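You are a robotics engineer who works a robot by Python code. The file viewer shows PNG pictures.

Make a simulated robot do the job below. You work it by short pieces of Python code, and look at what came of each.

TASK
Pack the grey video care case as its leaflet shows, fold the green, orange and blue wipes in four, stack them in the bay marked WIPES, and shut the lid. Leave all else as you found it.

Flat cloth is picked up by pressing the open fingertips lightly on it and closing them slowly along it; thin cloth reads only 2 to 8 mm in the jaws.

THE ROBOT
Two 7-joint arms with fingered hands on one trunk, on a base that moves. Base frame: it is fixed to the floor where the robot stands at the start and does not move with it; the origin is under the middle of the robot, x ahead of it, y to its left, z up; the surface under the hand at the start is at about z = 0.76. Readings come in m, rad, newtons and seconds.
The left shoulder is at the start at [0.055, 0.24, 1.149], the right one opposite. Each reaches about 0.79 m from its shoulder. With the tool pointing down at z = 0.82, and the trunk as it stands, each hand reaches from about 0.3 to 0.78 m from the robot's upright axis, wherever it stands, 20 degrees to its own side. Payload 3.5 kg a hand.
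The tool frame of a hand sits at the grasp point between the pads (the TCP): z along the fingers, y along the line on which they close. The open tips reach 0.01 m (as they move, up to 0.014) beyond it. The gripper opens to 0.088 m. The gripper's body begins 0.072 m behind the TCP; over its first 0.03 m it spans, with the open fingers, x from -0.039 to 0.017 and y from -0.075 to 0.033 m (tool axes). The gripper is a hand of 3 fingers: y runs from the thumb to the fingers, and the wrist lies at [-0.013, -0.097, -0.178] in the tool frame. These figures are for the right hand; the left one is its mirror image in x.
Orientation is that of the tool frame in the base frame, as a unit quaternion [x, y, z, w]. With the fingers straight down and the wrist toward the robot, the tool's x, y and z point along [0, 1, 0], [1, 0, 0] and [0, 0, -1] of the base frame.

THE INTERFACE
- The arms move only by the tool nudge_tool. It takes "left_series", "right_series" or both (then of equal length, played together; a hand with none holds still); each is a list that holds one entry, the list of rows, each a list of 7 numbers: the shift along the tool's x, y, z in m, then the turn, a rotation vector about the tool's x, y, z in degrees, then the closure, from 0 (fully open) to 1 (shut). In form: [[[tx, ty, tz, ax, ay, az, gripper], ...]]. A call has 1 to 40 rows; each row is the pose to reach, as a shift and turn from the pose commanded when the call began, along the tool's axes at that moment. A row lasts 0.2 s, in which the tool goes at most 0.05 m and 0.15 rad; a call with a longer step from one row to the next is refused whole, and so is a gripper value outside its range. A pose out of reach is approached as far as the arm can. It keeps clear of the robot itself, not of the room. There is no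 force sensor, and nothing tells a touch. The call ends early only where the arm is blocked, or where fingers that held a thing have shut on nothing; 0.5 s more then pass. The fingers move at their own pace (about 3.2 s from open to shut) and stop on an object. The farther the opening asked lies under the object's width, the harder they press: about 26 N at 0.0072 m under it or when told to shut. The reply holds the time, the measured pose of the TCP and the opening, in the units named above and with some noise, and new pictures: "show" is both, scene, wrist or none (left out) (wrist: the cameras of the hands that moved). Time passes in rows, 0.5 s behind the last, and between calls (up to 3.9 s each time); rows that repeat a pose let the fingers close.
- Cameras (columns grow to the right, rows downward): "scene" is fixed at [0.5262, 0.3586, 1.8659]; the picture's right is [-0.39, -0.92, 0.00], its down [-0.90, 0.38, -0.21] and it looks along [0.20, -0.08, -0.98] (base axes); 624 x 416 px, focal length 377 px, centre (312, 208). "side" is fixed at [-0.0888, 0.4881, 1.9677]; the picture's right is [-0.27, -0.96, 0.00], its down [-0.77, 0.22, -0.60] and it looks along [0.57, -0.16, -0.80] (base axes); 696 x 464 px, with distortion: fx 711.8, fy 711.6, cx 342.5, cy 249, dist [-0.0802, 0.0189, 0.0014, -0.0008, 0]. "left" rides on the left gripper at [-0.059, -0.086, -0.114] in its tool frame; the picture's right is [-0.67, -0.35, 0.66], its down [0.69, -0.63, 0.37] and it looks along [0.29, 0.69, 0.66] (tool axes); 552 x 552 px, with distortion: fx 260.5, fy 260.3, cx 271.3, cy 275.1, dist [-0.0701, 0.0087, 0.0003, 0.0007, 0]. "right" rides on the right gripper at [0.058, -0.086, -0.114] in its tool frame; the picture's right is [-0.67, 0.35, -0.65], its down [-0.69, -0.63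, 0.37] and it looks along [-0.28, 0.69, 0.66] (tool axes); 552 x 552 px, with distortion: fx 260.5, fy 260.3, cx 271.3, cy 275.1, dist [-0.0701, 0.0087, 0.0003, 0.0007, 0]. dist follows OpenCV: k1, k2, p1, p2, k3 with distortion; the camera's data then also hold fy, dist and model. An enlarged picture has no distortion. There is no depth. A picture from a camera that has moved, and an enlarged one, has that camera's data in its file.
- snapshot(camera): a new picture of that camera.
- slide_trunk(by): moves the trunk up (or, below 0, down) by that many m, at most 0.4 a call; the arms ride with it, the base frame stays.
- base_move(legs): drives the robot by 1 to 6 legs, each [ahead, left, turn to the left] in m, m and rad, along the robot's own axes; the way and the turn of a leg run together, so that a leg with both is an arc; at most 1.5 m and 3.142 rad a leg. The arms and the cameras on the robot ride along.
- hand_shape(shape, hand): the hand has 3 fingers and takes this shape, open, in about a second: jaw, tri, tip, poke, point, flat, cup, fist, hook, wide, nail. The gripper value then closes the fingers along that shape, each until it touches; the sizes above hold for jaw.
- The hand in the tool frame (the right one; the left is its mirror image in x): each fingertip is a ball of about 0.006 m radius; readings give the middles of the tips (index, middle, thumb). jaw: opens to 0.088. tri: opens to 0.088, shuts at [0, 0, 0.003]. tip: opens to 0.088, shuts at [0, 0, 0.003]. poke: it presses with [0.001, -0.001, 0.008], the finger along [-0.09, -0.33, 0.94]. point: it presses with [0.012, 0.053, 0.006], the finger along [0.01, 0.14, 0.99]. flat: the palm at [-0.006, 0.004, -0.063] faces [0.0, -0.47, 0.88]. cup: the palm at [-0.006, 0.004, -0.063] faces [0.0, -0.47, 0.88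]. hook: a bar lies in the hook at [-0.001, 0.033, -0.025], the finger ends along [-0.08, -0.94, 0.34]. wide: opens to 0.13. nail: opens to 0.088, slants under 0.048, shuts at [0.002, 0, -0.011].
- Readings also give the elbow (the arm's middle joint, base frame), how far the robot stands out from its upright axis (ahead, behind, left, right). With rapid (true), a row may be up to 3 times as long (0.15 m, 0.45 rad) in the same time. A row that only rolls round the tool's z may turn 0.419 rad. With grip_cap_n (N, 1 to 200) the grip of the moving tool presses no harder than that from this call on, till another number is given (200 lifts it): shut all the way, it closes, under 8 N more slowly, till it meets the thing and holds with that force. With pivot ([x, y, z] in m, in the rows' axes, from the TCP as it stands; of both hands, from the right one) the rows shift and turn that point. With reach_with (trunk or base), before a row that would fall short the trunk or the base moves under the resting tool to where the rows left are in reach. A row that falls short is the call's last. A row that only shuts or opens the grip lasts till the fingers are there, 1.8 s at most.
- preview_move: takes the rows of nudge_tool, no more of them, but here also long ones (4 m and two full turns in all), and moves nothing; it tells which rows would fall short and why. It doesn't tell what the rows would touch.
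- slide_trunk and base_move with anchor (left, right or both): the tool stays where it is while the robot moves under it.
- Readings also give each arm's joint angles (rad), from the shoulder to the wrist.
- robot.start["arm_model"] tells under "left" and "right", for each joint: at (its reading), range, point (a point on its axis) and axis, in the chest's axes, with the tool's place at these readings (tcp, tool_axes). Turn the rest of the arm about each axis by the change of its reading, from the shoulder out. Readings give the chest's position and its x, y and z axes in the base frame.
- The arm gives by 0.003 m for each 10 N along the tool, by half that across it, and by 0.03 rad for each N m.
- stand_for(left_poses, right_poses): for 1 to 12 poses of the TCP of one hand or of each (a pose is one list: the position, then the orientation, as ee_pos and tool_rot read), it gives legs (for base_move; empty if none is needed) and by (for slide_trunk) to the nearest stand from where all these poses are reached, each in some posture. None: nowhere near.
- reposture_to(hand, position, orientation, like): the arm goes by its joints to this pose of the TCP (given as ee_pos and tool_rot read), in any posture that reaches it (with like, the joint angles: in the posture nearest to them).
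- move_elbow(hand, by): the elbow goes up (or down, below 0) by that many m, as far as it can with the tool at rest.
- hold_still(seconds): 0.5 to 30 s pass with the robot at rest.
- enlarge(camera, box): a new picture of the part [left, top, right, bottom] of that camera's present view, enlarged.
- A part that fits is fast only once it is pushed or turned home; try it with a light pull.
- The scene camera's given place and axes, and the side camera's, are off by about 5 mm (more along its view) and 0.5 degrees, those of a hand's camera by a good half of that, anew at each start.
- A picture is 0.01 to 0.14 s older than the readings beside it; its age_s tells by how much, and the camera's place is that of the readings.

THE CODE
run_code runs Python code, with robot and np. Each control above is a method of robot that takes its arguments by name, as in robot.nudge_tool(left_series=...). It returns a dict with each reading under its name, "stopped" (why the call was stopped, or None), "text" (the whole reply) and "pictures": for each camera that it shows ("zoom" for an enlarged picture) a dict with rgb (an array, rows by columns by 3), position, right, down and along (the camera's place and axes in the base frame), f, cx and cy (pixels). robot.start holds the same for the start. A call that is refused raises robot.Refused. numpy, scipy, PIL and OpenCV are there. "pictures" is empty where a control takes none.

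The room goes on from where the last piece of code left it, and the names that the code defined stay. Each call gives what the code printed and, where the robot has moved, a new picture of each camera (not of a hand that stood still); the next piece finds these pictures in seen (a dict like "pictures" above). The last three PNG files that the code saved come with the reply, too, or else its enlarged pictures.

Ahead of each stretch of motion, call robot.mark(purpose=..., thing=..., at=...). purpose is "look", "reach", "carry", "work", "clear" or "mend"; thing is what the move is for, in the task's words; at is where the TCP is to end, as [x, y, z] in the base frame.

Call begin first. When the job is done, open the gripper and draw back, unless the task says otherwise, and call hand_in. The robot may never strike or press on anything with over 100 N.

Request:
begin()

```text
The code runs in /workdir/runs/start0.
time: 0.0
left_ee_pos: [0.4316, 0.3584, 1.0218]
left_tool_rot: [0.707, 0.707, -0.001, 0.001]
left_grip_width: 0.0877
left_shape: jaw
left_fingertips: [[-0.0053, 0.0491, 0.0019], [0.0092, 0.0499, 0.0027], [0.0001, -0.0506, 0.0013]]
left_joint angles: [0.257, 1.497, 0.129, 2.232, 1.689, -1.576, 1.216]
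left_elbow: [0.108, 0.538, 1.133]
right_ee_pos: [0.537, -0.0957, 1.0578]
right_tool_rot: [0.708, 0.706, -0.003, -0.001]
right_grip_width: 0.0877
right_shape: jaw
right_fingertips: [[0.0054, 0.0496, 0.0022], [-0.0081, 0.0502, 0.0025], [0.0003, -0.0504, 0.0008]]
right_joint angles: [1.768, 0.976, -1.318, 1.885, -2.464, 1.66, -2.286]
right_elbow: [0.33, -0.376, 1.238]
trunk travel left (down, up): [-0.23, 0.225]
robot x, y, heading: [0.0019, 0.0008, -0.001]
stands out: [0.6, 0.23, 0.61, 0.44]
chest position: [0.0138, 0.0011, 1.1529]
chest axes: [[0.9906, -0.0001, -0.137], [0.0, 1.0, -0.001], [0.137, 0.001, 0.9906]]
at 0 s; pictures: scene, right, left, side
```

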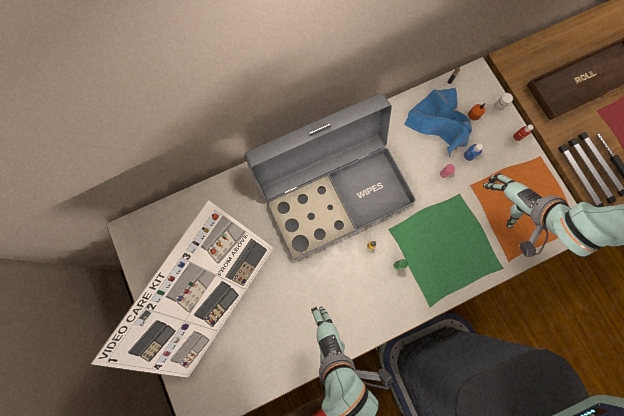

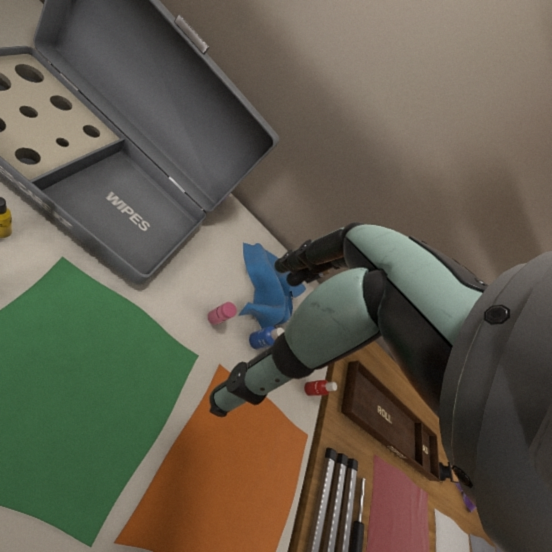

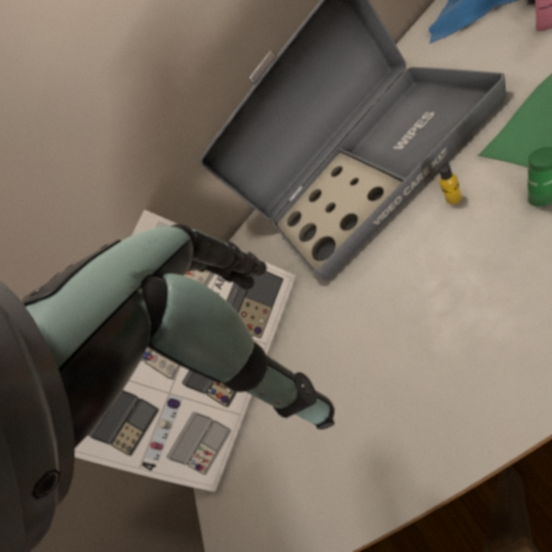

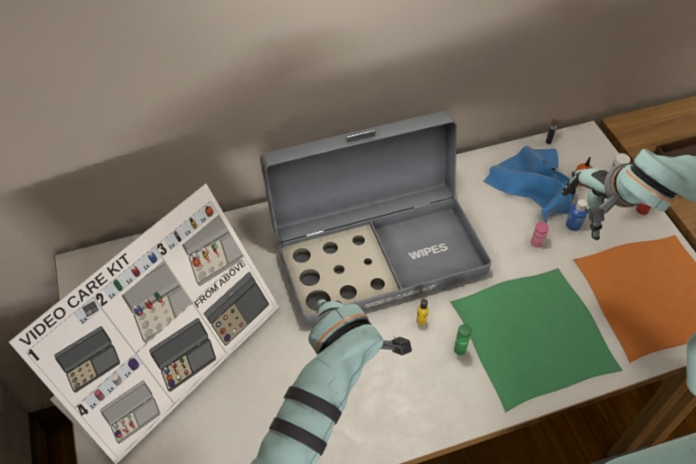

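```python
from PIL import Image
import cv2, json
def save(p,name): Image.fromarray(p['rgb']).save(name)
print(robot.start.keys())
print(robot.start['arm_model'])
for k,v in robot.start['pictures'].items(): print(k,{a:(b if a!='rgb' else b.shape) for a,b in v.items()})
r=robot.enlarge(camera='side',box=[0,175,290,464]); save(r['pictures']['zoom'],'a.png'); print(r['text']); print({a:(b if a!='rgb' else b.shape) for a,b in r['pictures']['zoom'].items()})
r=robot.enlarge(camera='scene',box=[85,195,280,385]); save(r['pictures']['zoom'],'b.png')
r=robot.enlarge(camera='scene',box=[390,50,560,200]); save(r['pictures']['zoom'],'c.png')
```

```text
dict_keys(['stopped', 'text', 'time', 'left_ee_pos', 'left_tool_rot', 'left_grip_width', 'left_shape', 'left_fingertips', 'left_joint angles', 'left_elbow', 'right_ee_pos', 'right_tool_rot', 'right_grip_width', 'right_shape', 'right_fingertips', 'right_joint angles', 'right_elbow', 'trunk travel left (down, up)', 'robot x, y, heading', 'stands out', 'chest position', 'chest axes', 'pictures', 'arm_model'])
{'left': {'at': [0.25656, 1.49749, 0.12846, 2.23263, 1.68965, -1.57638, 1.21719], 'range': [[-1.15192, 2.96706], [-0.40143, 2.56563], [-2.56563, 2.56563], [0.03491, 2.51327], [-2.86234, 2.86234], [-2.86234, 2.86234], [-3.00197, 3.00197]], 'point': [[0.0366, 0.1719, 0.001], [0.0416, 0.2391, 0.0017], [0.05, 0.3289, -0.0037], [0.0963, 0.5365, -0.0059], [0.1766, 0.4975, 0.0291], [0.3079, 0.369, 0.0926], [0.3468, 0.369, 0.0537]], 'axis': [[0.001, -0.9551, -0.2964], [0.9666, -0.0751, 0.245], [-0.0925, -0.9939, 0.0605], [0.3608, -0.0901, -0.9283], [-0.6752, 0.6613, -0.3266], [-0.9279, -0.3002, -0.2209], [-0.7071, -0.0007, 0.7071]], 'slides': [False, False, False, False, False, False, False], 'tcp': [0.4286, 0.3564, -0.07], 'tool_axes': [[-0.0005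, 1.0, 0.0004], [0.9903, 0.0004, 0.1392], [0.1392, 0.0005, -0.9903]]}, 'right': {'at': [1.76819, 0.97581, -1.31772, 1.88548, -2.46493, 1.65894, -2.28568], 'range': [[-1.15192, 2.96706], [-0.40143, 2.56563], [-2.56563, 2.56563], [0.03491, 2.51327], [-2.86234, 2.86234], [-2.86234, 2.86234], [-3.00197, 3.00197]], 'point': [[0.0366, -0.1741, 0.0007], [0.0561, -0.2345, 0.0235], [0.1251, -0.2844, 0.0535], [0.3019, -0.3769, 0.1273], [0.3535, -0.2969, 0.1392], [0.4081, -0.1104, 0.1427], [0.4468, -0.1104, 0.1036]], 'axis': [[-0.0007, -0.9556, 0.2946], [0.1988, -0.2889, -0.9365], [0.7642, -0.5525, 0.3326], [-0.3461, 0.0839, 0.9345], [0.2809, 0.9596, 0.0179], [-0.1113, 0.569, -0.8148], [0.7037, -0.0008, -0.7105]], 'slides': [False, False, False, False, False, False, False], 'tcp': [0.528, -0.0978, -0.0205], 'tool_axes': [[0.0026, 1.0, 0.0014], [0.9909, -0.0027, 0.1344], [0.1344, 0.001, -0.9909]]}}
scene {'position': array([0.5262, 0.3586, 1.8659]), 'right': array([-0.3901, -0.9208,  0.    ]), 'down': array([-0.8996,  0.3811, -0.2135]), 'along': array([ 0.1966, -0.0833, -0.9769]), 'f': 377.1, 'cx': 312.0, 'cy': 208.0, 'age_s': 0.076, 'rgb': (416, 624, 3)}
right {'position': array([ 0.4523, -0.037 ,  1.1723]), 'right': array([ 0.3502, -0.6697,  0.6549]), 'down': array([-0.6327, -0.6847, -0.362 ]), 'along': array([ 0.6908, -0.2875, -0.6635]), 'f': 260.5, 'cx': 271.3, 'cy': 275.1, 'fy': 260.3, 'dist': array([-0.0701,  0.0087,  0.0003,  0.0007,  0.    ]), 'model': 'radial', 'age_s': 0.036, 'rgb': (552, 552, 3)}
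left {'position': array([0.3467, 0.2992, 1.1358]), 'right': array([-0.3479, -0.6714, -0.6544]), 'down': array([-0.6301,  0.6843, -0.3671]), 'along': array([ 0.6942,  0.2846, -0.6611]), 'f': 260.5, 'cx': 271.3, 'cy': 275.1, 'fy': 260.3, 'dist': array([-0.0701,  0.0087,  0.0003,  0.0007,  0.    ]), 'model': 'radial', 'age_s': 0.049, 'rgb': (552, 552, 3)}
side {'position': array([-0.0888,  0.4881,  1.9677]), 'right': array([-0.2715, -0.9624,  0.    ]), 'down': array([-0.7725,  0.2179, -0.5964]), 'along': array([ 0.574 , -0.1619, -0.8027]), 'f': 711.8, 'cx': 342.5, 'cy': 249.0, 'fy': 711.6, 'dist': array([-0.0802,  0.0189,  0.0014, -0.0008,  0.    ]), 'model': 'radial', 'age_s': 0.124, 'rgb': (464, 696, 3)}
1.56 times; it has an f, cx and cy of its own
{'position': array([-0.0888,  0.4881,  1.9677]), 'right': array([-0.2715, -0.9624,  0.    ]), 'down': array([-0.7725,  0.2179, -0.5964]), 'along': array([ 0.574 , -0.1619, -0.8027]), 'f': 1107.3, 'cx': 610.8, 'cy': 117.6, 'age_s': 0.124, 'rgb': (460, 696, 3)}
at 0 s; pictures: a.png, b.png, c.png
```

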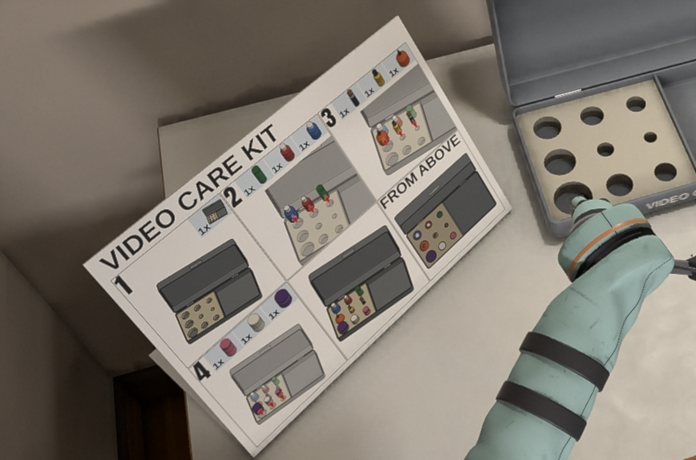

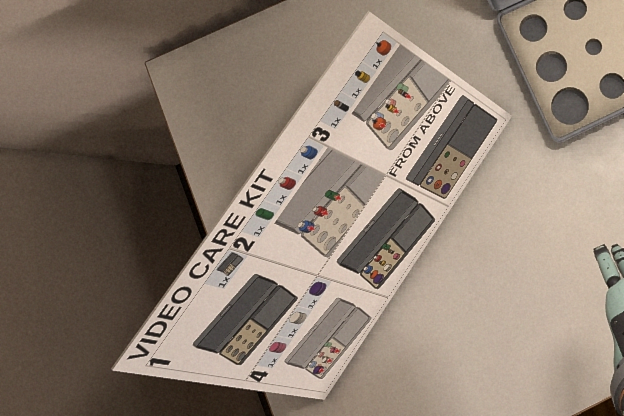

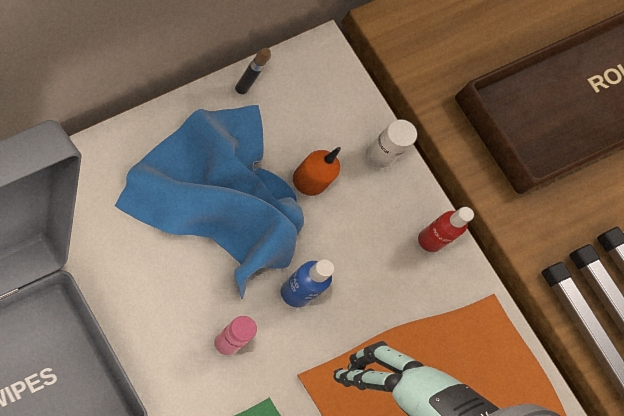

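```python
def zoom(cam,box,name):
    r=robot.enlarge(camera=cam,box=box); p=r['pictures']['zoom']; save(p,name); return p
zoom('side',[85,245,195,335],'a.png')
zoom('side',[150,195,255,290],'b.png')
zoom('side',[70,350,180,450],'c.png')
```

```text
at 0 s; pictures: a.png, b.png, c.png
```

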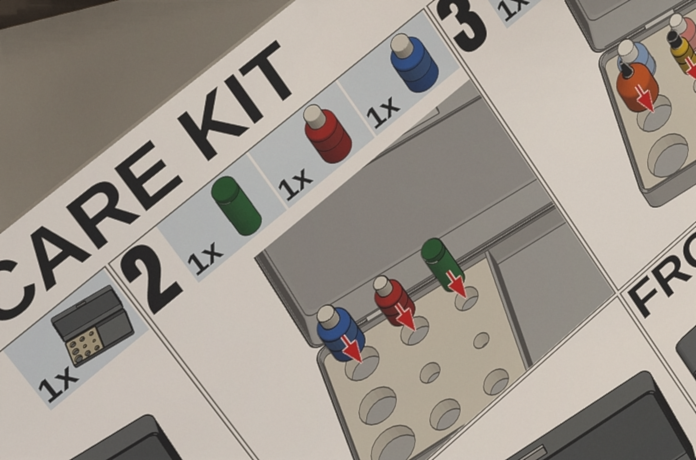

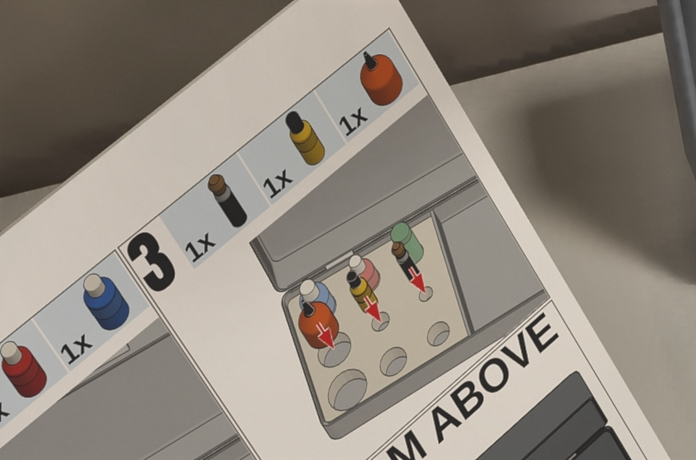

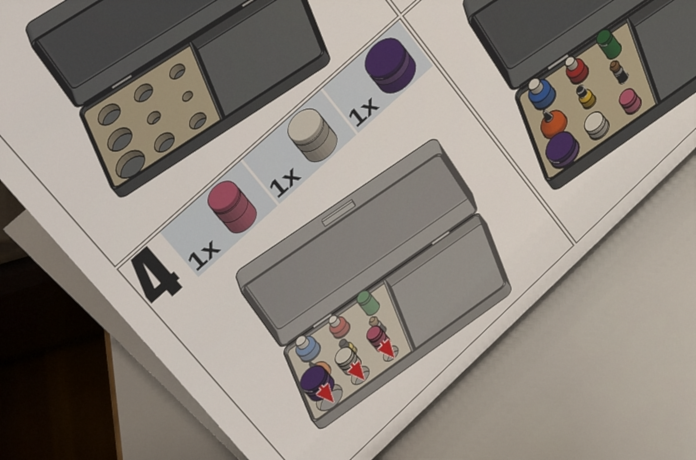

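```python
zoom('side',[185,260,285,350],'a.png')
zoom('side',[140,310,230,400],'b.png')
zoom('scene',[205,225,280,295],'c.png')
```

```text
at 0 s; pictures: a.png, b.png, c.png
```

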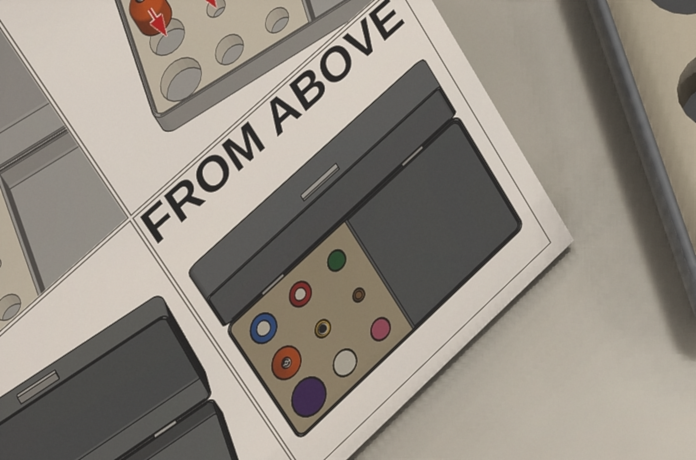

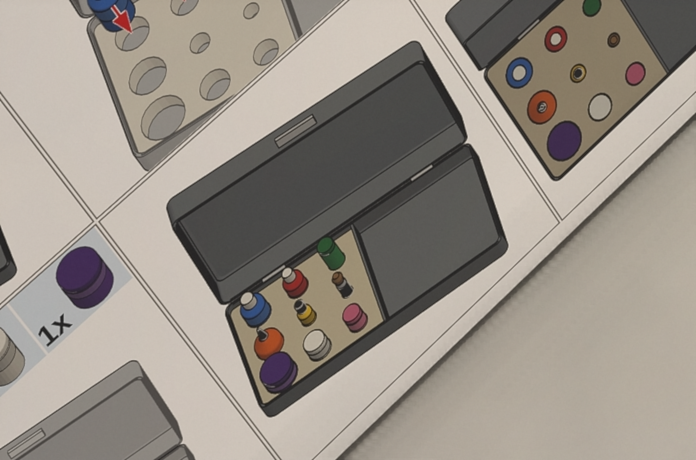

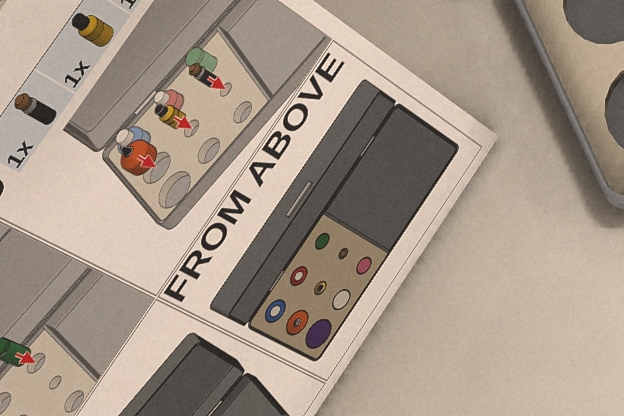

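```python
zoom('scene',[395,75,505,165],'a.png')
zoom('side',[470,110,680,260],'b.png')
zoom('right',[190,220,360,410],'c.png')
```

```text
at 0 s; pictures: a.png, b.png, c.png
```

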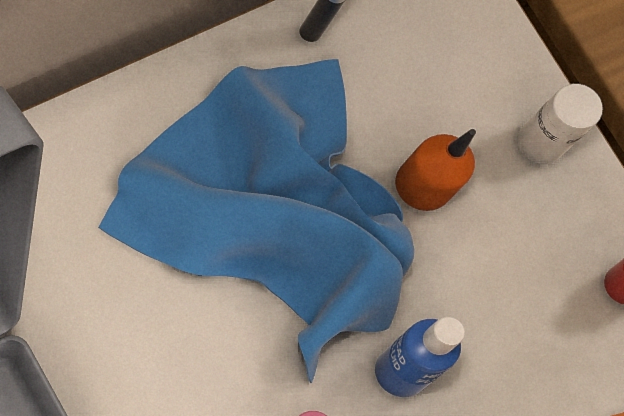

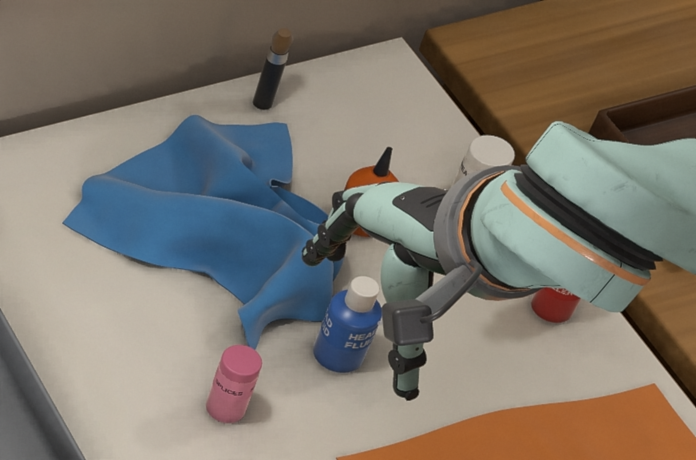

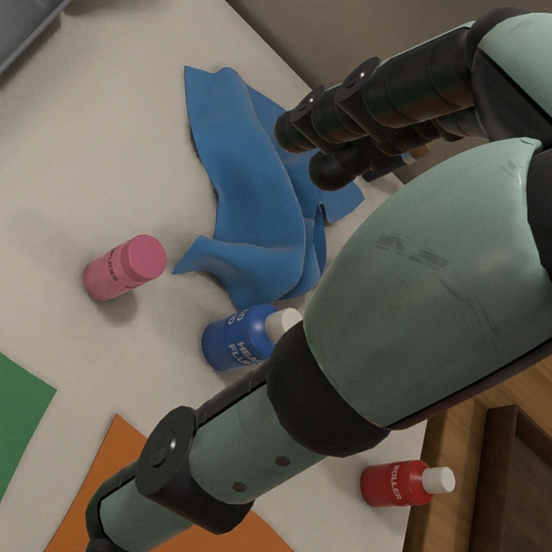

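```python
zoom('scene',[235,85,430,280],'a.png')
zoom('side',[250,100,510,340],'b.png')
zoom('right',[300,330,552,552],'c.png')
```

```text
at 0 s; pictures: a.png, b.png, c.png
```

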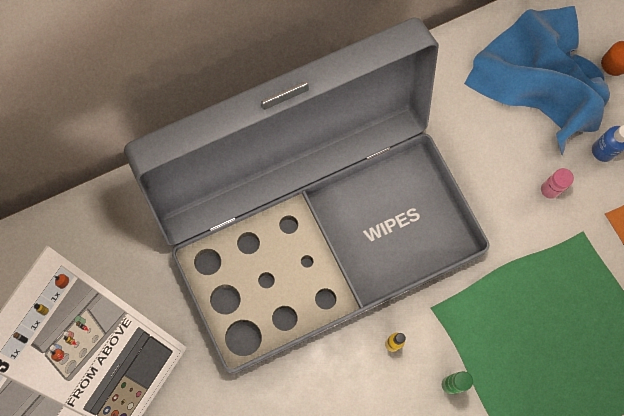

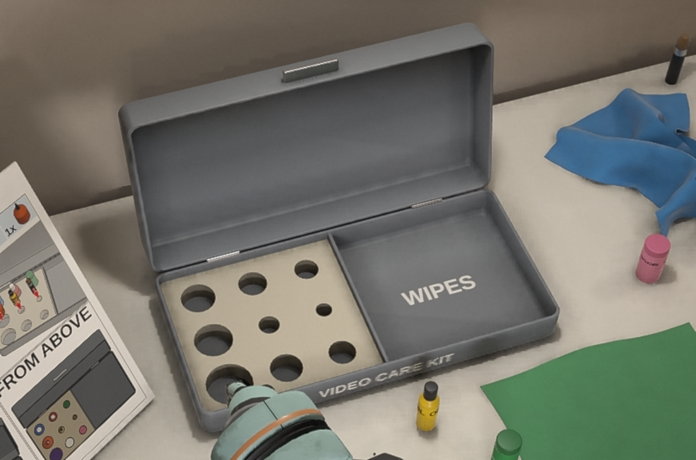

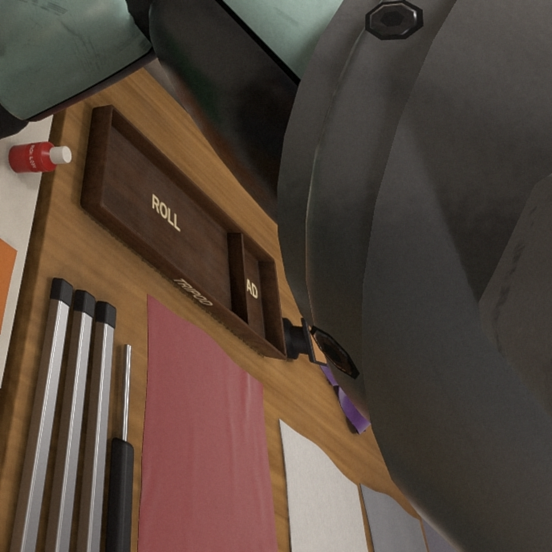

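```python
from scipy.spatial.transform import Rotation as Rot
from scipy.optimize import least_squares
def camR(p): 
    M=np.array([p['right'],p['down'],p['along']],float); U,_,V=np.linalg.svd(M); return U@V
def camK(p): return np.array([[p['f'],0,p['cx']],[0,p.get('fy',p['f']),p['cy']],[0,0,1.]])
def camD(p): return np.array(p.get('dist',np.zeros(5)),float)
def proj(p,P):
    P=np.asarray(P,float); sh=P.shape[:-1]
    Q=(P.reshape(-1,3)-p['position'])@camR(p).T
    x=Q[:,0]/Q[:,2]; y=Q[:,1]/Q[:,2]; k1,k2,p1,p2,k3=camD(p); r2=x*x+y*y
    s=1+k1*r2+k2*r2**2+k3*r2**3
    xd=x*s+2*p1*x*y+p2*(r2+2*x*x); yd=y*s+p1*(r2+2*y*y)+2*p2*x*y
    uv=np.stack([p['f']*xd+p['cx'],p.get('fy',p['f'])*yd+p['cy']],-1)
    uv[Q[:,2]<=0]=-1e4
    return uv.reshape(sh+(2,))
def ray(p,uv):
    xy=cv2.undistortPointsIter(np.array(uv,float).reshape(1,1,2),camK(p),camD(p),None,None,(3,50,1e-9)).ravel()
    d=np.array([xy[0],xy[1],1.])@camR(p); return np.array(p['position'],float),d/np.linalg.norm(d)
def onz(p,uv,z):
    o,d=ray(p,uv); return o+d*(z-o[2])/d[2]
def tri(*obs):
    A=np.zeros((3,3));b=np.zeros(3);rs=[ray(p,uv) for p,uv in obs]
    for o,d in rs:
        M=np.eye(3)-np.outer(d,d);A+=M;b+=M@o
    X=np.linalg.solve(A,b)
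    return X,[round(float(np.linalg.norm(np.cross(X-o,d))),4) for o,d in rs]
def ortho(p,z,x0,x1,y0,y1,res=0.001,grid=0.05):
    xs=np.arange(x1,x0,-res); ys=np.arange(y1,y0,-res)
    X,Y=np.meshgrid(xs,ys,indexing='ij'); P=np.stack([X,Y,np.full_like(X,z)],-1)
    uv=proj(p,P).astype(np.float32)
    im=cv2.remap(np.ascontiguousarray(p['rgb']),uv[...,0],uv[...,1],cv2.INTER_CUBIC)
    if grid:
        ov=im.copy()
        for gx in np.arange(np.ceil(x0/grid)*grid,x1,grid):
            r=int(round((x1-gx)/res)); cv2.line(ov,(0,r),(im.shape[1],r),(255,255,0),1)
        for gy in np.arange(np.ceil(y0/grid)*grid,y1,grid):
            c=int(round((y1-gy)/res)); cv2.line(ov,(c,0),(c,im.shape[0]),(255,255,0),1)
        im=cv2.addWeighted(im,0.75,ov,0.25,0)
        for gx in np.arange(np.ceil(x0/grid)*grid,x1,grid):
            r=int(round((x1-gx)/res)); cv2.putText(im,'%.2f'%gx,(2,r-2),0,0.35,(255,255,255),1)
        for gy in np.arange(np.ceil(y0/grid)*grid,y1,grid):
            c=int(round((y1-gy)/res)); cv2.putText(im,'%.2f'%gy,(c+2,10),0,0.35,(255,255,255),1)
    return im
np.set_printoptions(precision=4,suppress=True,linewidth=160)
S0=robot.start['pictures']
Image.fromarray(ortho(S0['scene'],0.76,0.2,0.95,-0.45,0.9,res=0.00125)).save('a.png')
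Image.fromarray(ortho(S0['side'],0.76,0.2,0.95,-0.45,0.9,res=0.00125)).save('b.png')
print(tri((S0['scene'],(389,229)),(S0['side'],(451,301)),(S0['right'],(63,257)),(S0['left'],(479,155))))
print(tri((S0['scene'],(459,194)),(S0['side'],(558,268)),(S0['right'],(198,355))))
print(tri((S0['scene'],(503,268)),(S0['side'],(622,371)),(S0['right'],(91,546))))
```

```text
(array([0.6006, 0.0744, 0.7594]), [0.0042, 0.0105, 0.0056, 0.0033])
(array([ 0.6169, -0.1734,  0.7507]), [0.0061, 0.0096, 0.0077])
(array([ 0.3638, -0.1959,  0.7313]), [0.0051, 0.0077, 0.0027])
at 0 s; pictures: a.png, b.png
```

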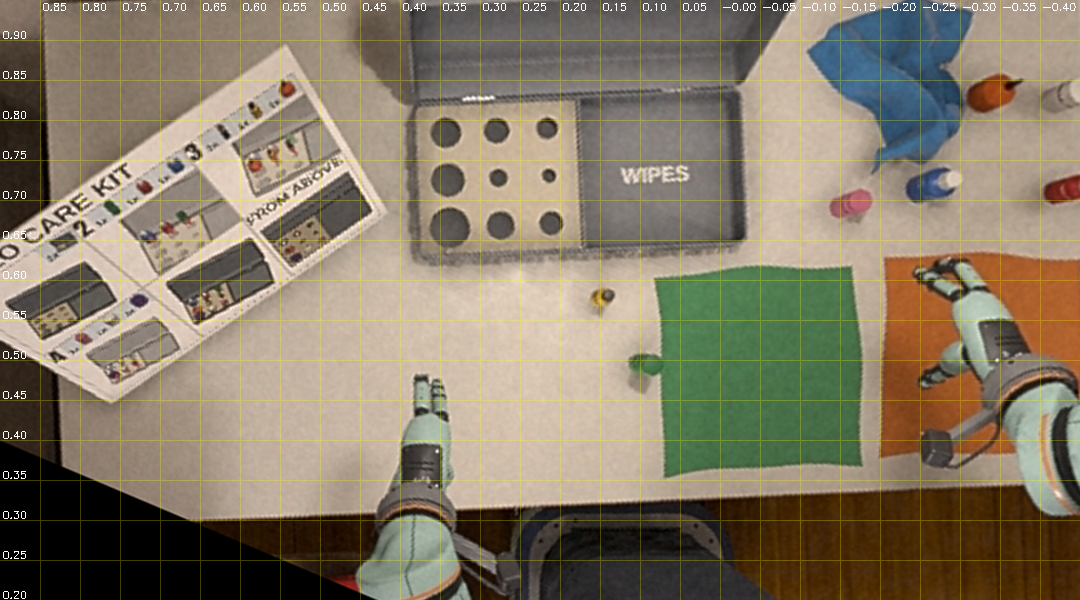

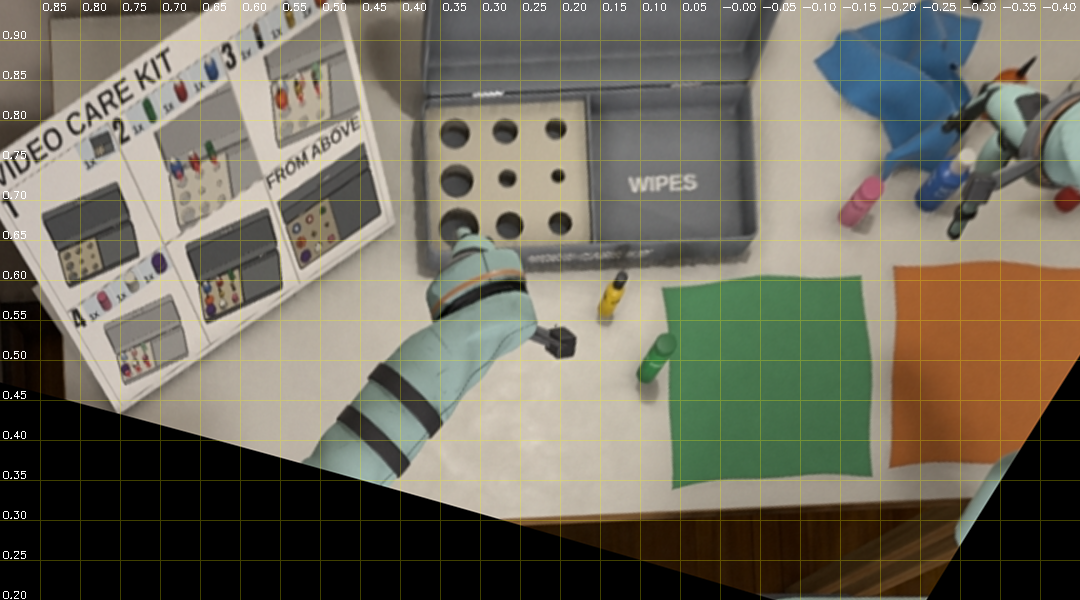

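```python
zoom('scene',[290,230,624,416],'a.png')
zoom('side',[420,300,696,464],'b.png')
zoom('left',[250,330,552,552],'c.png')
qd=[0.7071,0.7071,0,0]
for name,p in dict(brush=[0.97,-0.27,0.83],white=[0.83,-0.39,0.81],red=[0.71,-0.4,0.81],holeBL=[0.785,0.34,0.82],holeBR=[0.785,0.21,0.82],green=[0.49,0.1,0.82]).items():
    for h in ['right','left']:
        try:
            r=robot.stand_for(**{h+'_poses':[p+qd]}); print(name,h,r['text'])
        except Exception as e: print(name,h,'ERR',e)
```

```text
brush right legs: [[0.225, -0.075, 0.0], [0.0, 0.0, 0.262]]
by: -0.1
brush left legs: [[0.15, -0.225, 0.0], [0.0, 0.0, -1.047]]
by: -0.1
white right legs: [[0.15, 0.0, 0.0]]
by: -0.2
white left legs: [[0.15, -0.3, 0.0], [0.0, 0.0, -0.524]]
by: -0.1
red right legs: [[0.075, 0.0, 0.0]]
by: -0.1
red left legs: [[0.15, -0.3, 0.0], [0.0, 0.0, -0.262]]
by: -0.1
holeBL right legs: [[0.075, 0.075, 0.0], [0.0, 0.0, 1.047]]
by: -0.1
holeBL left legs: [[0.15, 0.0, 0.0]]
by: -0.1
holeBR right legs: [[0.15, 0.15, 0.0]]
by: -0.2
holeBR left legs: [[0.15, 0.0, 0.0]]
by: -0.1
green right legs: []
by: -0.1
green left legs: []
by: 0.0
at 0 s; pictures: scene, side, a.png, b.png, c.png
```

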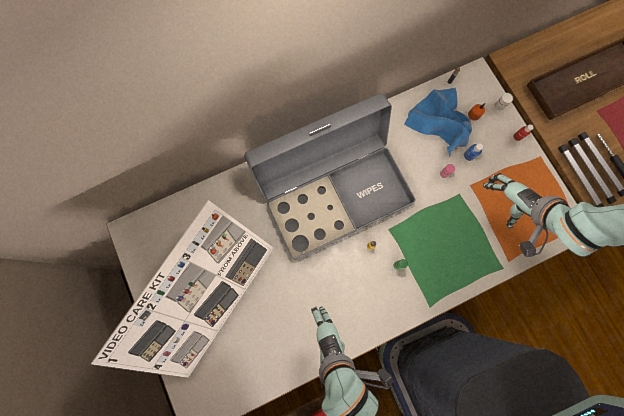

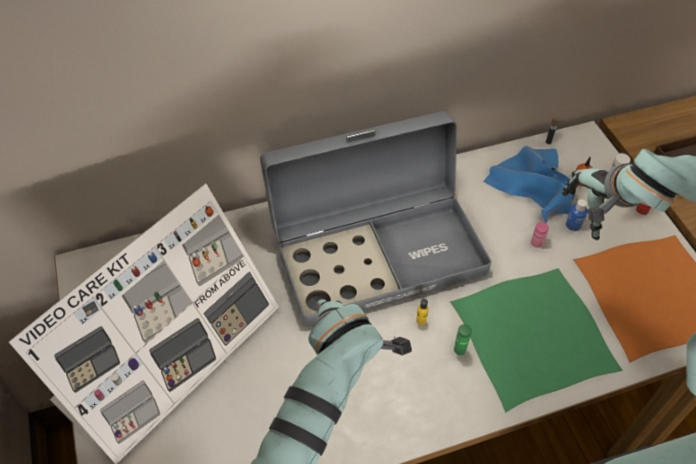

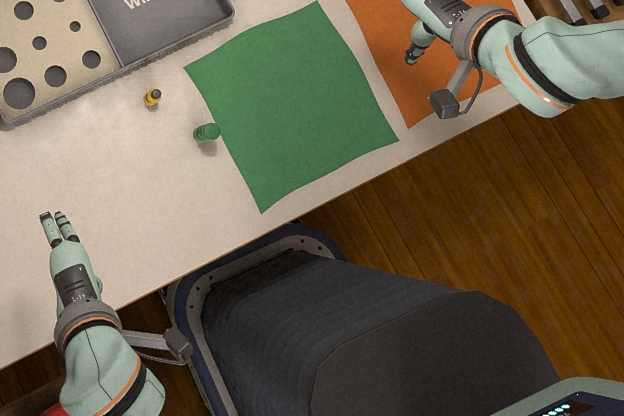

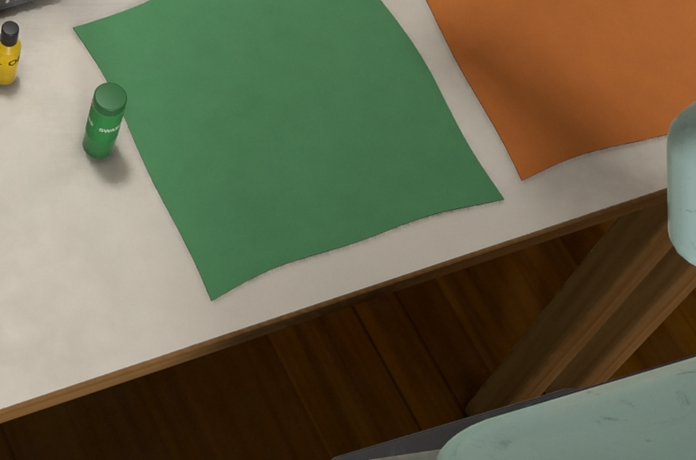

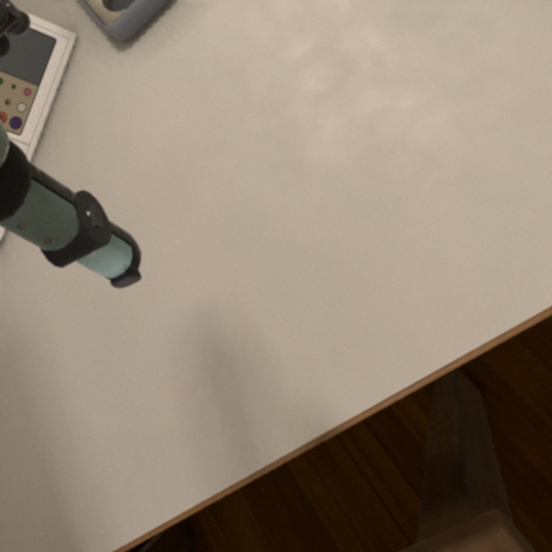

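```python
pz=zoom('scene',[360,290,624,416],'a.png')
print(pz['f'],pz['cx'],pz['cy'])
p=S0['scene']
for nm,uv in dict(baseFL=(385,350),baseFR=(455,315),colFL=(405,355),colFR=(455,330),topFL=(470,385),topFR=(535,347),topR=(565,362)).items():
    print(nm,[onz(p,uv,z)[:2].round(3).tolist() for z in (0.1,0.2,0.3,0.5,0.7,0.8,0.9)])
Z={}
Z['sc_foam']=zoom('scene',[262,170,366,262],'b.png')
Z['si_foam']=zoom('side',[275,215,405,320],'c.png')
```

```text
891.3 -113.5 -75.6
baseFL [[0.163, 0.161], [0.183, 0.173], [0.204, 0.184], [0.245, 0.206], [0.286, 0.228], [0.307, 0.24], [0.327, 0.251]]
baseFR [[0.175, -0.193], [0.195, -0.162], [0.214, -0.131], [0.254, -0.068], [0.294, -0.006], [0.314, 0.025], [0.334, 0.057]]
colFL [[0.109, 0.089], [0.133, 0.104], [0.157, 0.12], [0.204, 0.15], [0.251, 0.181], [0.275, 0.196], [0.298, 0.211]]
colFR [[0.117, -0.163], [0.14, -0.134], [0.163, -0.104], [0.21, -0.045], [0.256, 0.014], [0.279, 0.044], [0.302, 0.073]]
topFL [[-0.112, -0.117], [-0.076, -0.09], [-0.039, -0.063], [0.033, -0.009], [0.105, 0.044], [0.141, 0.071], [0.177, 0.098]]
topFR [[-0.085, -0.457], [-0.051, -0.41], [-0.016, -0.364], [0.053, -0.272], [0.122, -0.18], [0.157, -0.133], [0.192, -0.087]]
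topR [[-0.191, -0.547], [-0.151, -0.495], [-0.11, -0.444], [-0.029, -0.341], [0.052, -0.239], [0.093, -0.188], [0.134, -0.136]]
at 0 s; pictures: a.png, b.png, c.png
```

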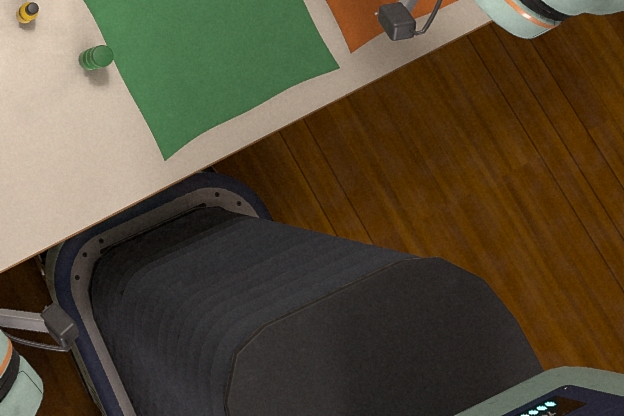

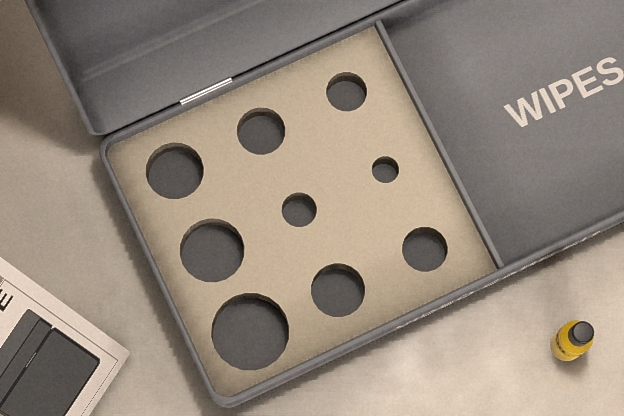

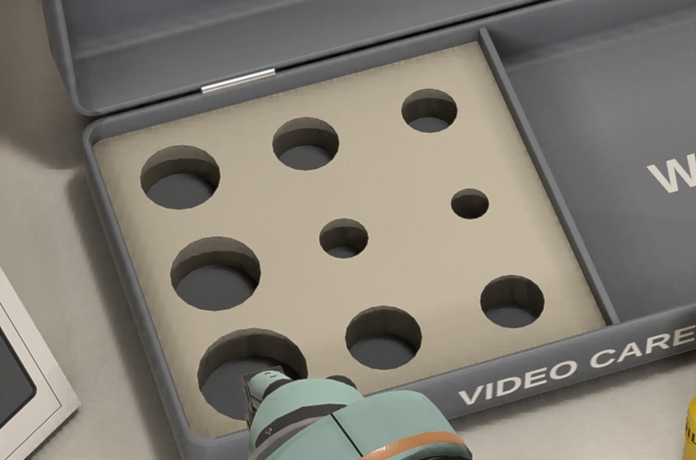

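```python
Z['l_foam']=zoom('left',[270,145,410,285],'a.png')
Z['r_foam']=zoom('right',[0,45,140,185],'b.png')
Z['l_items']=zoom('left',[420,90,552,222],'c.png')
```

```text
at 0 s; pictures: a.png, b.png, c.png
```

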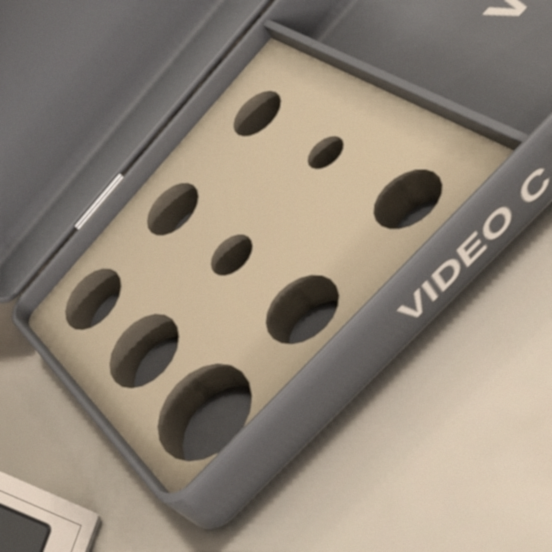

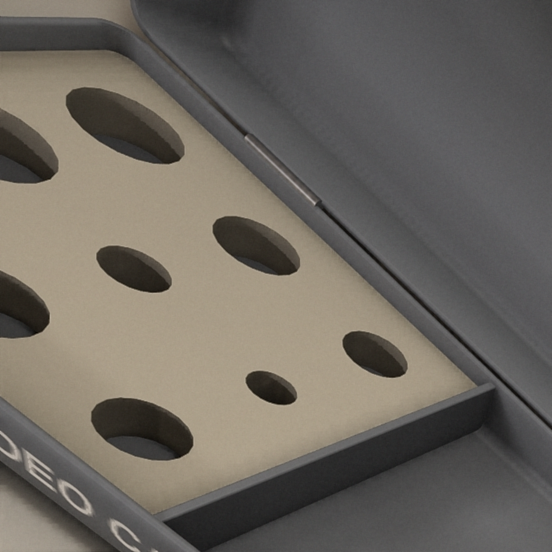

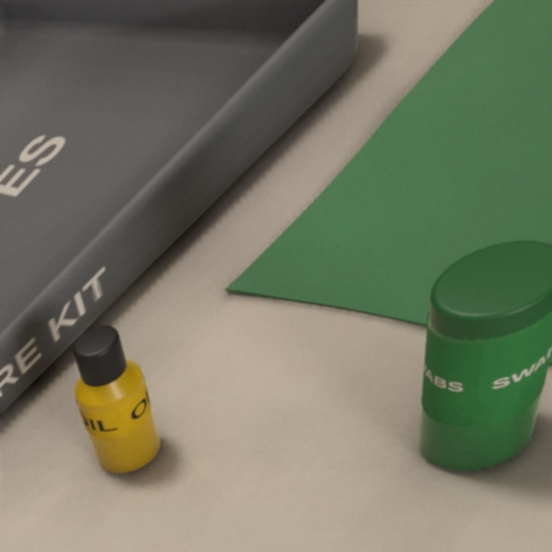

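```python
def hole_contour(p,seed,thr=None):
    g=cv2.GaussianBlur(p['rgb'][...,0].astype(np.float32),(0,0),1.0)
    # radial search from seed for the last dark->bright transition
    pts=[];c=np.array(seed,float)
    for it in range(2):
        pts=[]
        for a in np.linspace(0,2*np.pi,72,endpoint=False):
            d=np.array([np.cos(a),np.sin(a)]); t=np.arange(0,90,0.25)
            P=c+t[:,None]*d
            v=cv2.remap(g,P[:,0].astype(np.float32)[None],P[:,1].astype(np.float32)[None],cv2.INTER_LINEAR,borderValue=-1)[0]
            idx=np.where(v>thr)[0]
            if len(idx)==0 or (v[:idx[0]]<0).any(): continue
            i=idx[0]; gr=np.gradient(v); lo=max(i-10,0); j=lo+np.argmax(gr[lo:i+10])
            pts.append(P[j])
        pts=np.array(pts,np.float32); e=cv2.fitEllipse(pts); c=np.array(e[0])
    return pts,e
names=['blue','red','green','orange','yellow','brush','purple','white','pink']
seeds={'sc_foam':[(175,171),(261,131),(347,92),(212,250),(299,210),(385,169),(250,331),(338,290),(425,249)],
'si_foam':[(180,177),(306,143),(429,110),(215,273),(344,238),(470,204),None,(383,337),(512,301)],
'l_foam':[(93,298),(173,208),(257,113),(144,351),(232,254),(325,152),(205,412),(303,309),(408,199)],
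'r_foam':[(125,125),(256,245),(375,354),None,(134,269),(271,388),None,None,(142,428)]}
HC={}
ims=[]
for k,ss in seeds.items():
    im=Z[k]['rgb'].copy()
    for n,s in zip(names,ss):
        if s is None: continue
        pts,e=hole_contour(Z[k],s,thr=128 if k!='r_foam' else 118); HC[k,n]=(pts,e)
        cv2.ellipse(im,e,(255,0,0),1)
    ims.append(cv2.resize(im,(552,int(552*im.shape[0]/im.shape[1]))))
H=max(i.shape[0] for i in ims); ims=[np.pad(i,((0,H-i.shape[0]),(0,0),(0,0))) for i in ims]
Image.fromarray(np.vstack([np.hstack(ims[:2]),np.hstack(ims[2:])])).save('a.png')
for n in names:
    print(n,tri(*[(Z[k],HC[k,n][1][0]) for k in seeds if (k,n) in HC]), tri(*[(Z[k],HC[k,n][1][0]) for k in ['l_foam','r_foam']]) if ('r_foam',n) in HC else '')
Z['sc_green']=zoom('scene',[365,180,545,315],'b.png')
Z['si_green']=zoom('side',[410,245,680,425],'c.png')
```

```text
blue (array([0.7755, 0.3386, 0.7863]), [0.0047, 0.0109, 0.0058, 0.0047]) (array([0.784 , 0.3407, 0.7844]), [0.0017, 0.0017])
red (array([0.778 , 0.2766, 0.7867]), [0.0049, 0.0108, 0.0056, 0.0046]) (array([0.7859, 0.2777, 0.7853]), [0.0016, 0.0016])
green (array([0.7804, 0.2147, 0.7872]), [0.0051, 0.0107, 0.0054, 0.0044]) (array([0.7879, 0.2151, 0.7862]), [0.0014, 0.0014])
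orange (array([0.7142, 0.337 , 0.7892]), [0.0056, 0.01, 0.0053]) 
yellow (array([0.7209, 0.2742, 0.7859]), [0.0047, 0.011, 0.0056, 0.0048]) (array([0.7283, 0.2754, 0.7846]), [0.0012, 0.0012])
brush (array([0.7233, 0.2122, 0.7864]), [0.005, 0.0109, 0.0053, 0.0047]) (array([0.7302, 0.2125, 0.7857]), [0.001, 0.001])
purple (array([0.6608, 0.3368, 0.7912]), [0.0015, 0.0015]) 
white (array([0.6601, 0.2725, 0.7874]), [0.0053, 0.0099, 0.0057]) 
pink (array([0.6659, 0.2097, 0.7853]), [0.0048, 0.0109, 0.005, 0.0047]) (array([0.6716, 0.21  , 0.7854]), [0.0006, 0.0006])
at 0 s; pictures: a.png, b.png, c.png
```

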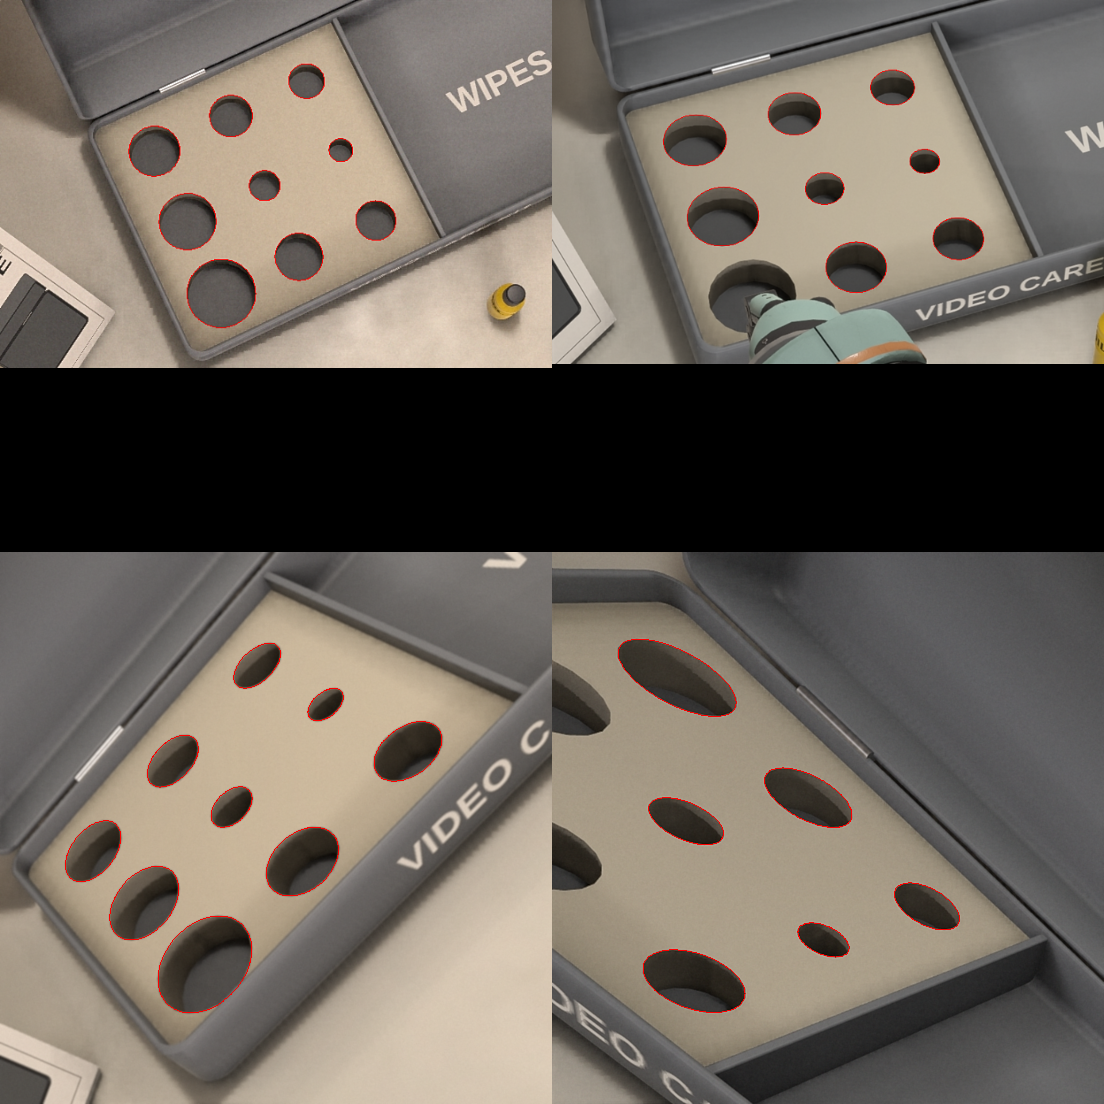

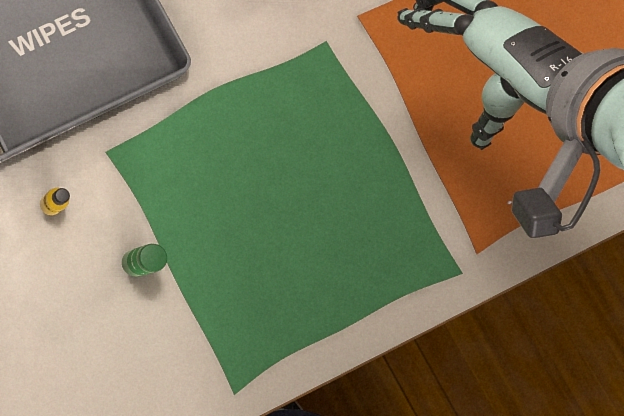

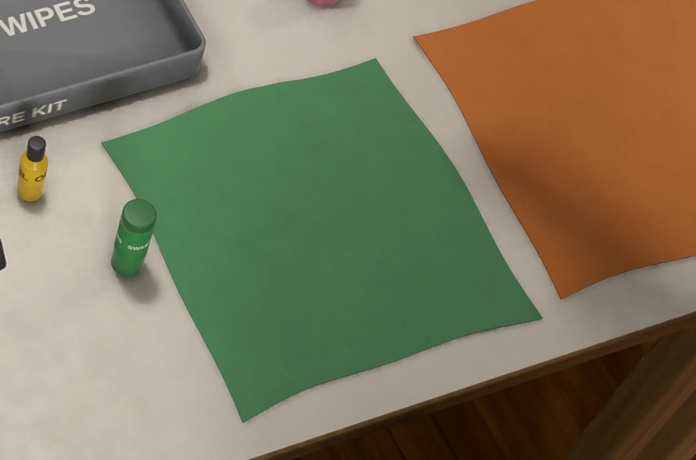

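```python
Z['r_g1']=zoom('right',[0,185,140,325],'a.png')
Z['r_g2']=zoom('right',[160,290,340,470],'b.png')
Z['r_g3']=zoom('right',[40,440,152,552],'c.png')
```

```text
at 0 s; pictures: a.png, b.png, c.png
```

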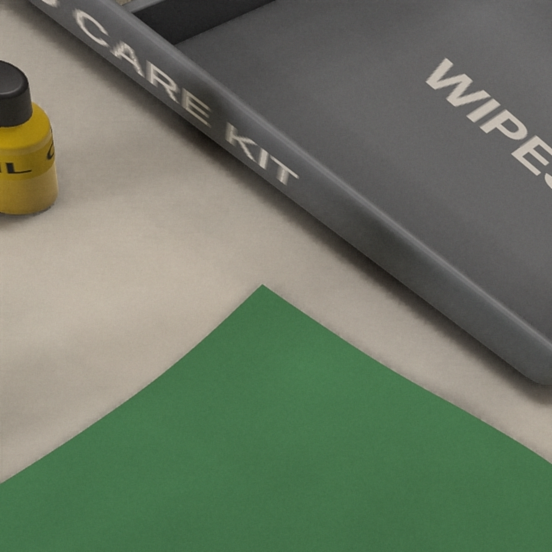

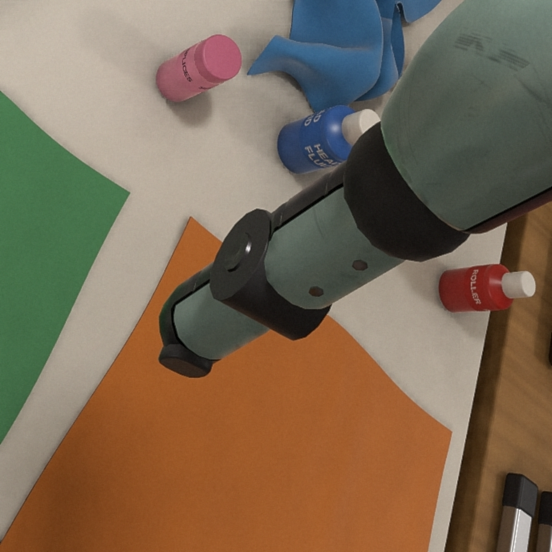

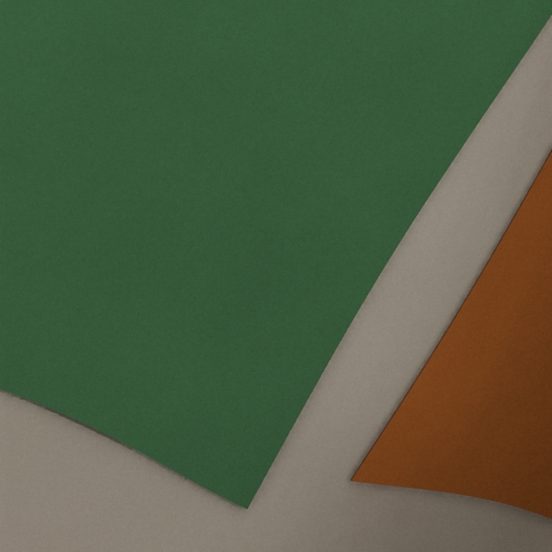

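```python
Z['sc_R']=zoom('scene',[395,50,560,190],'a.png')
Z['si_R']=zoom('side',[470,110,696,265],'b.png')
Z['r_R']=zoom('right',[190,220,360,410],'c.png')
```

```text
at 0 s; pictures: a.png, b.png, c.png
```

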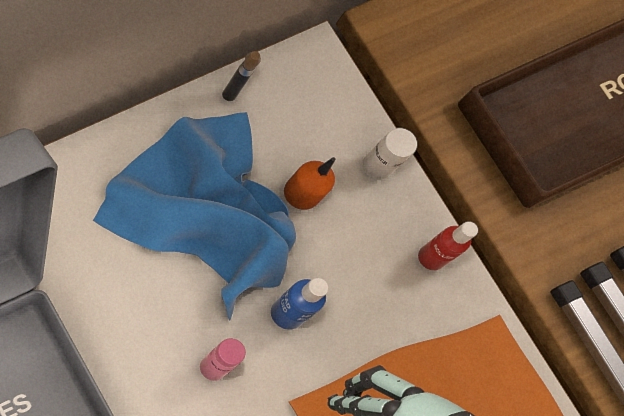

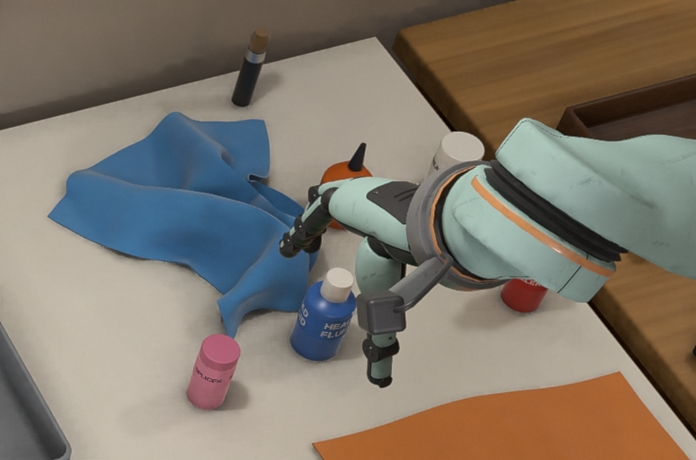

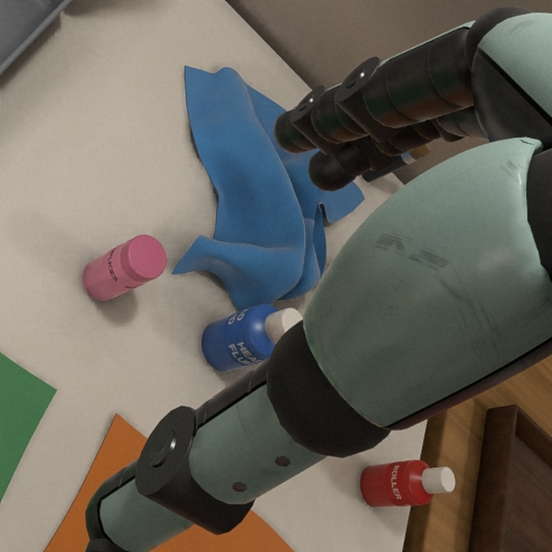

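```python
Z['sc_lid']=zoom('scene',[238,88,420,215],'a.png')
Z['si_lid']=zoom('side',[252,105,500,290],'b.png')
Z['r_lid']=zoom('right',[20,0,300,290],'c.png')
```

```text
at 0 s; pictures: a.png, b.png, c.png
```

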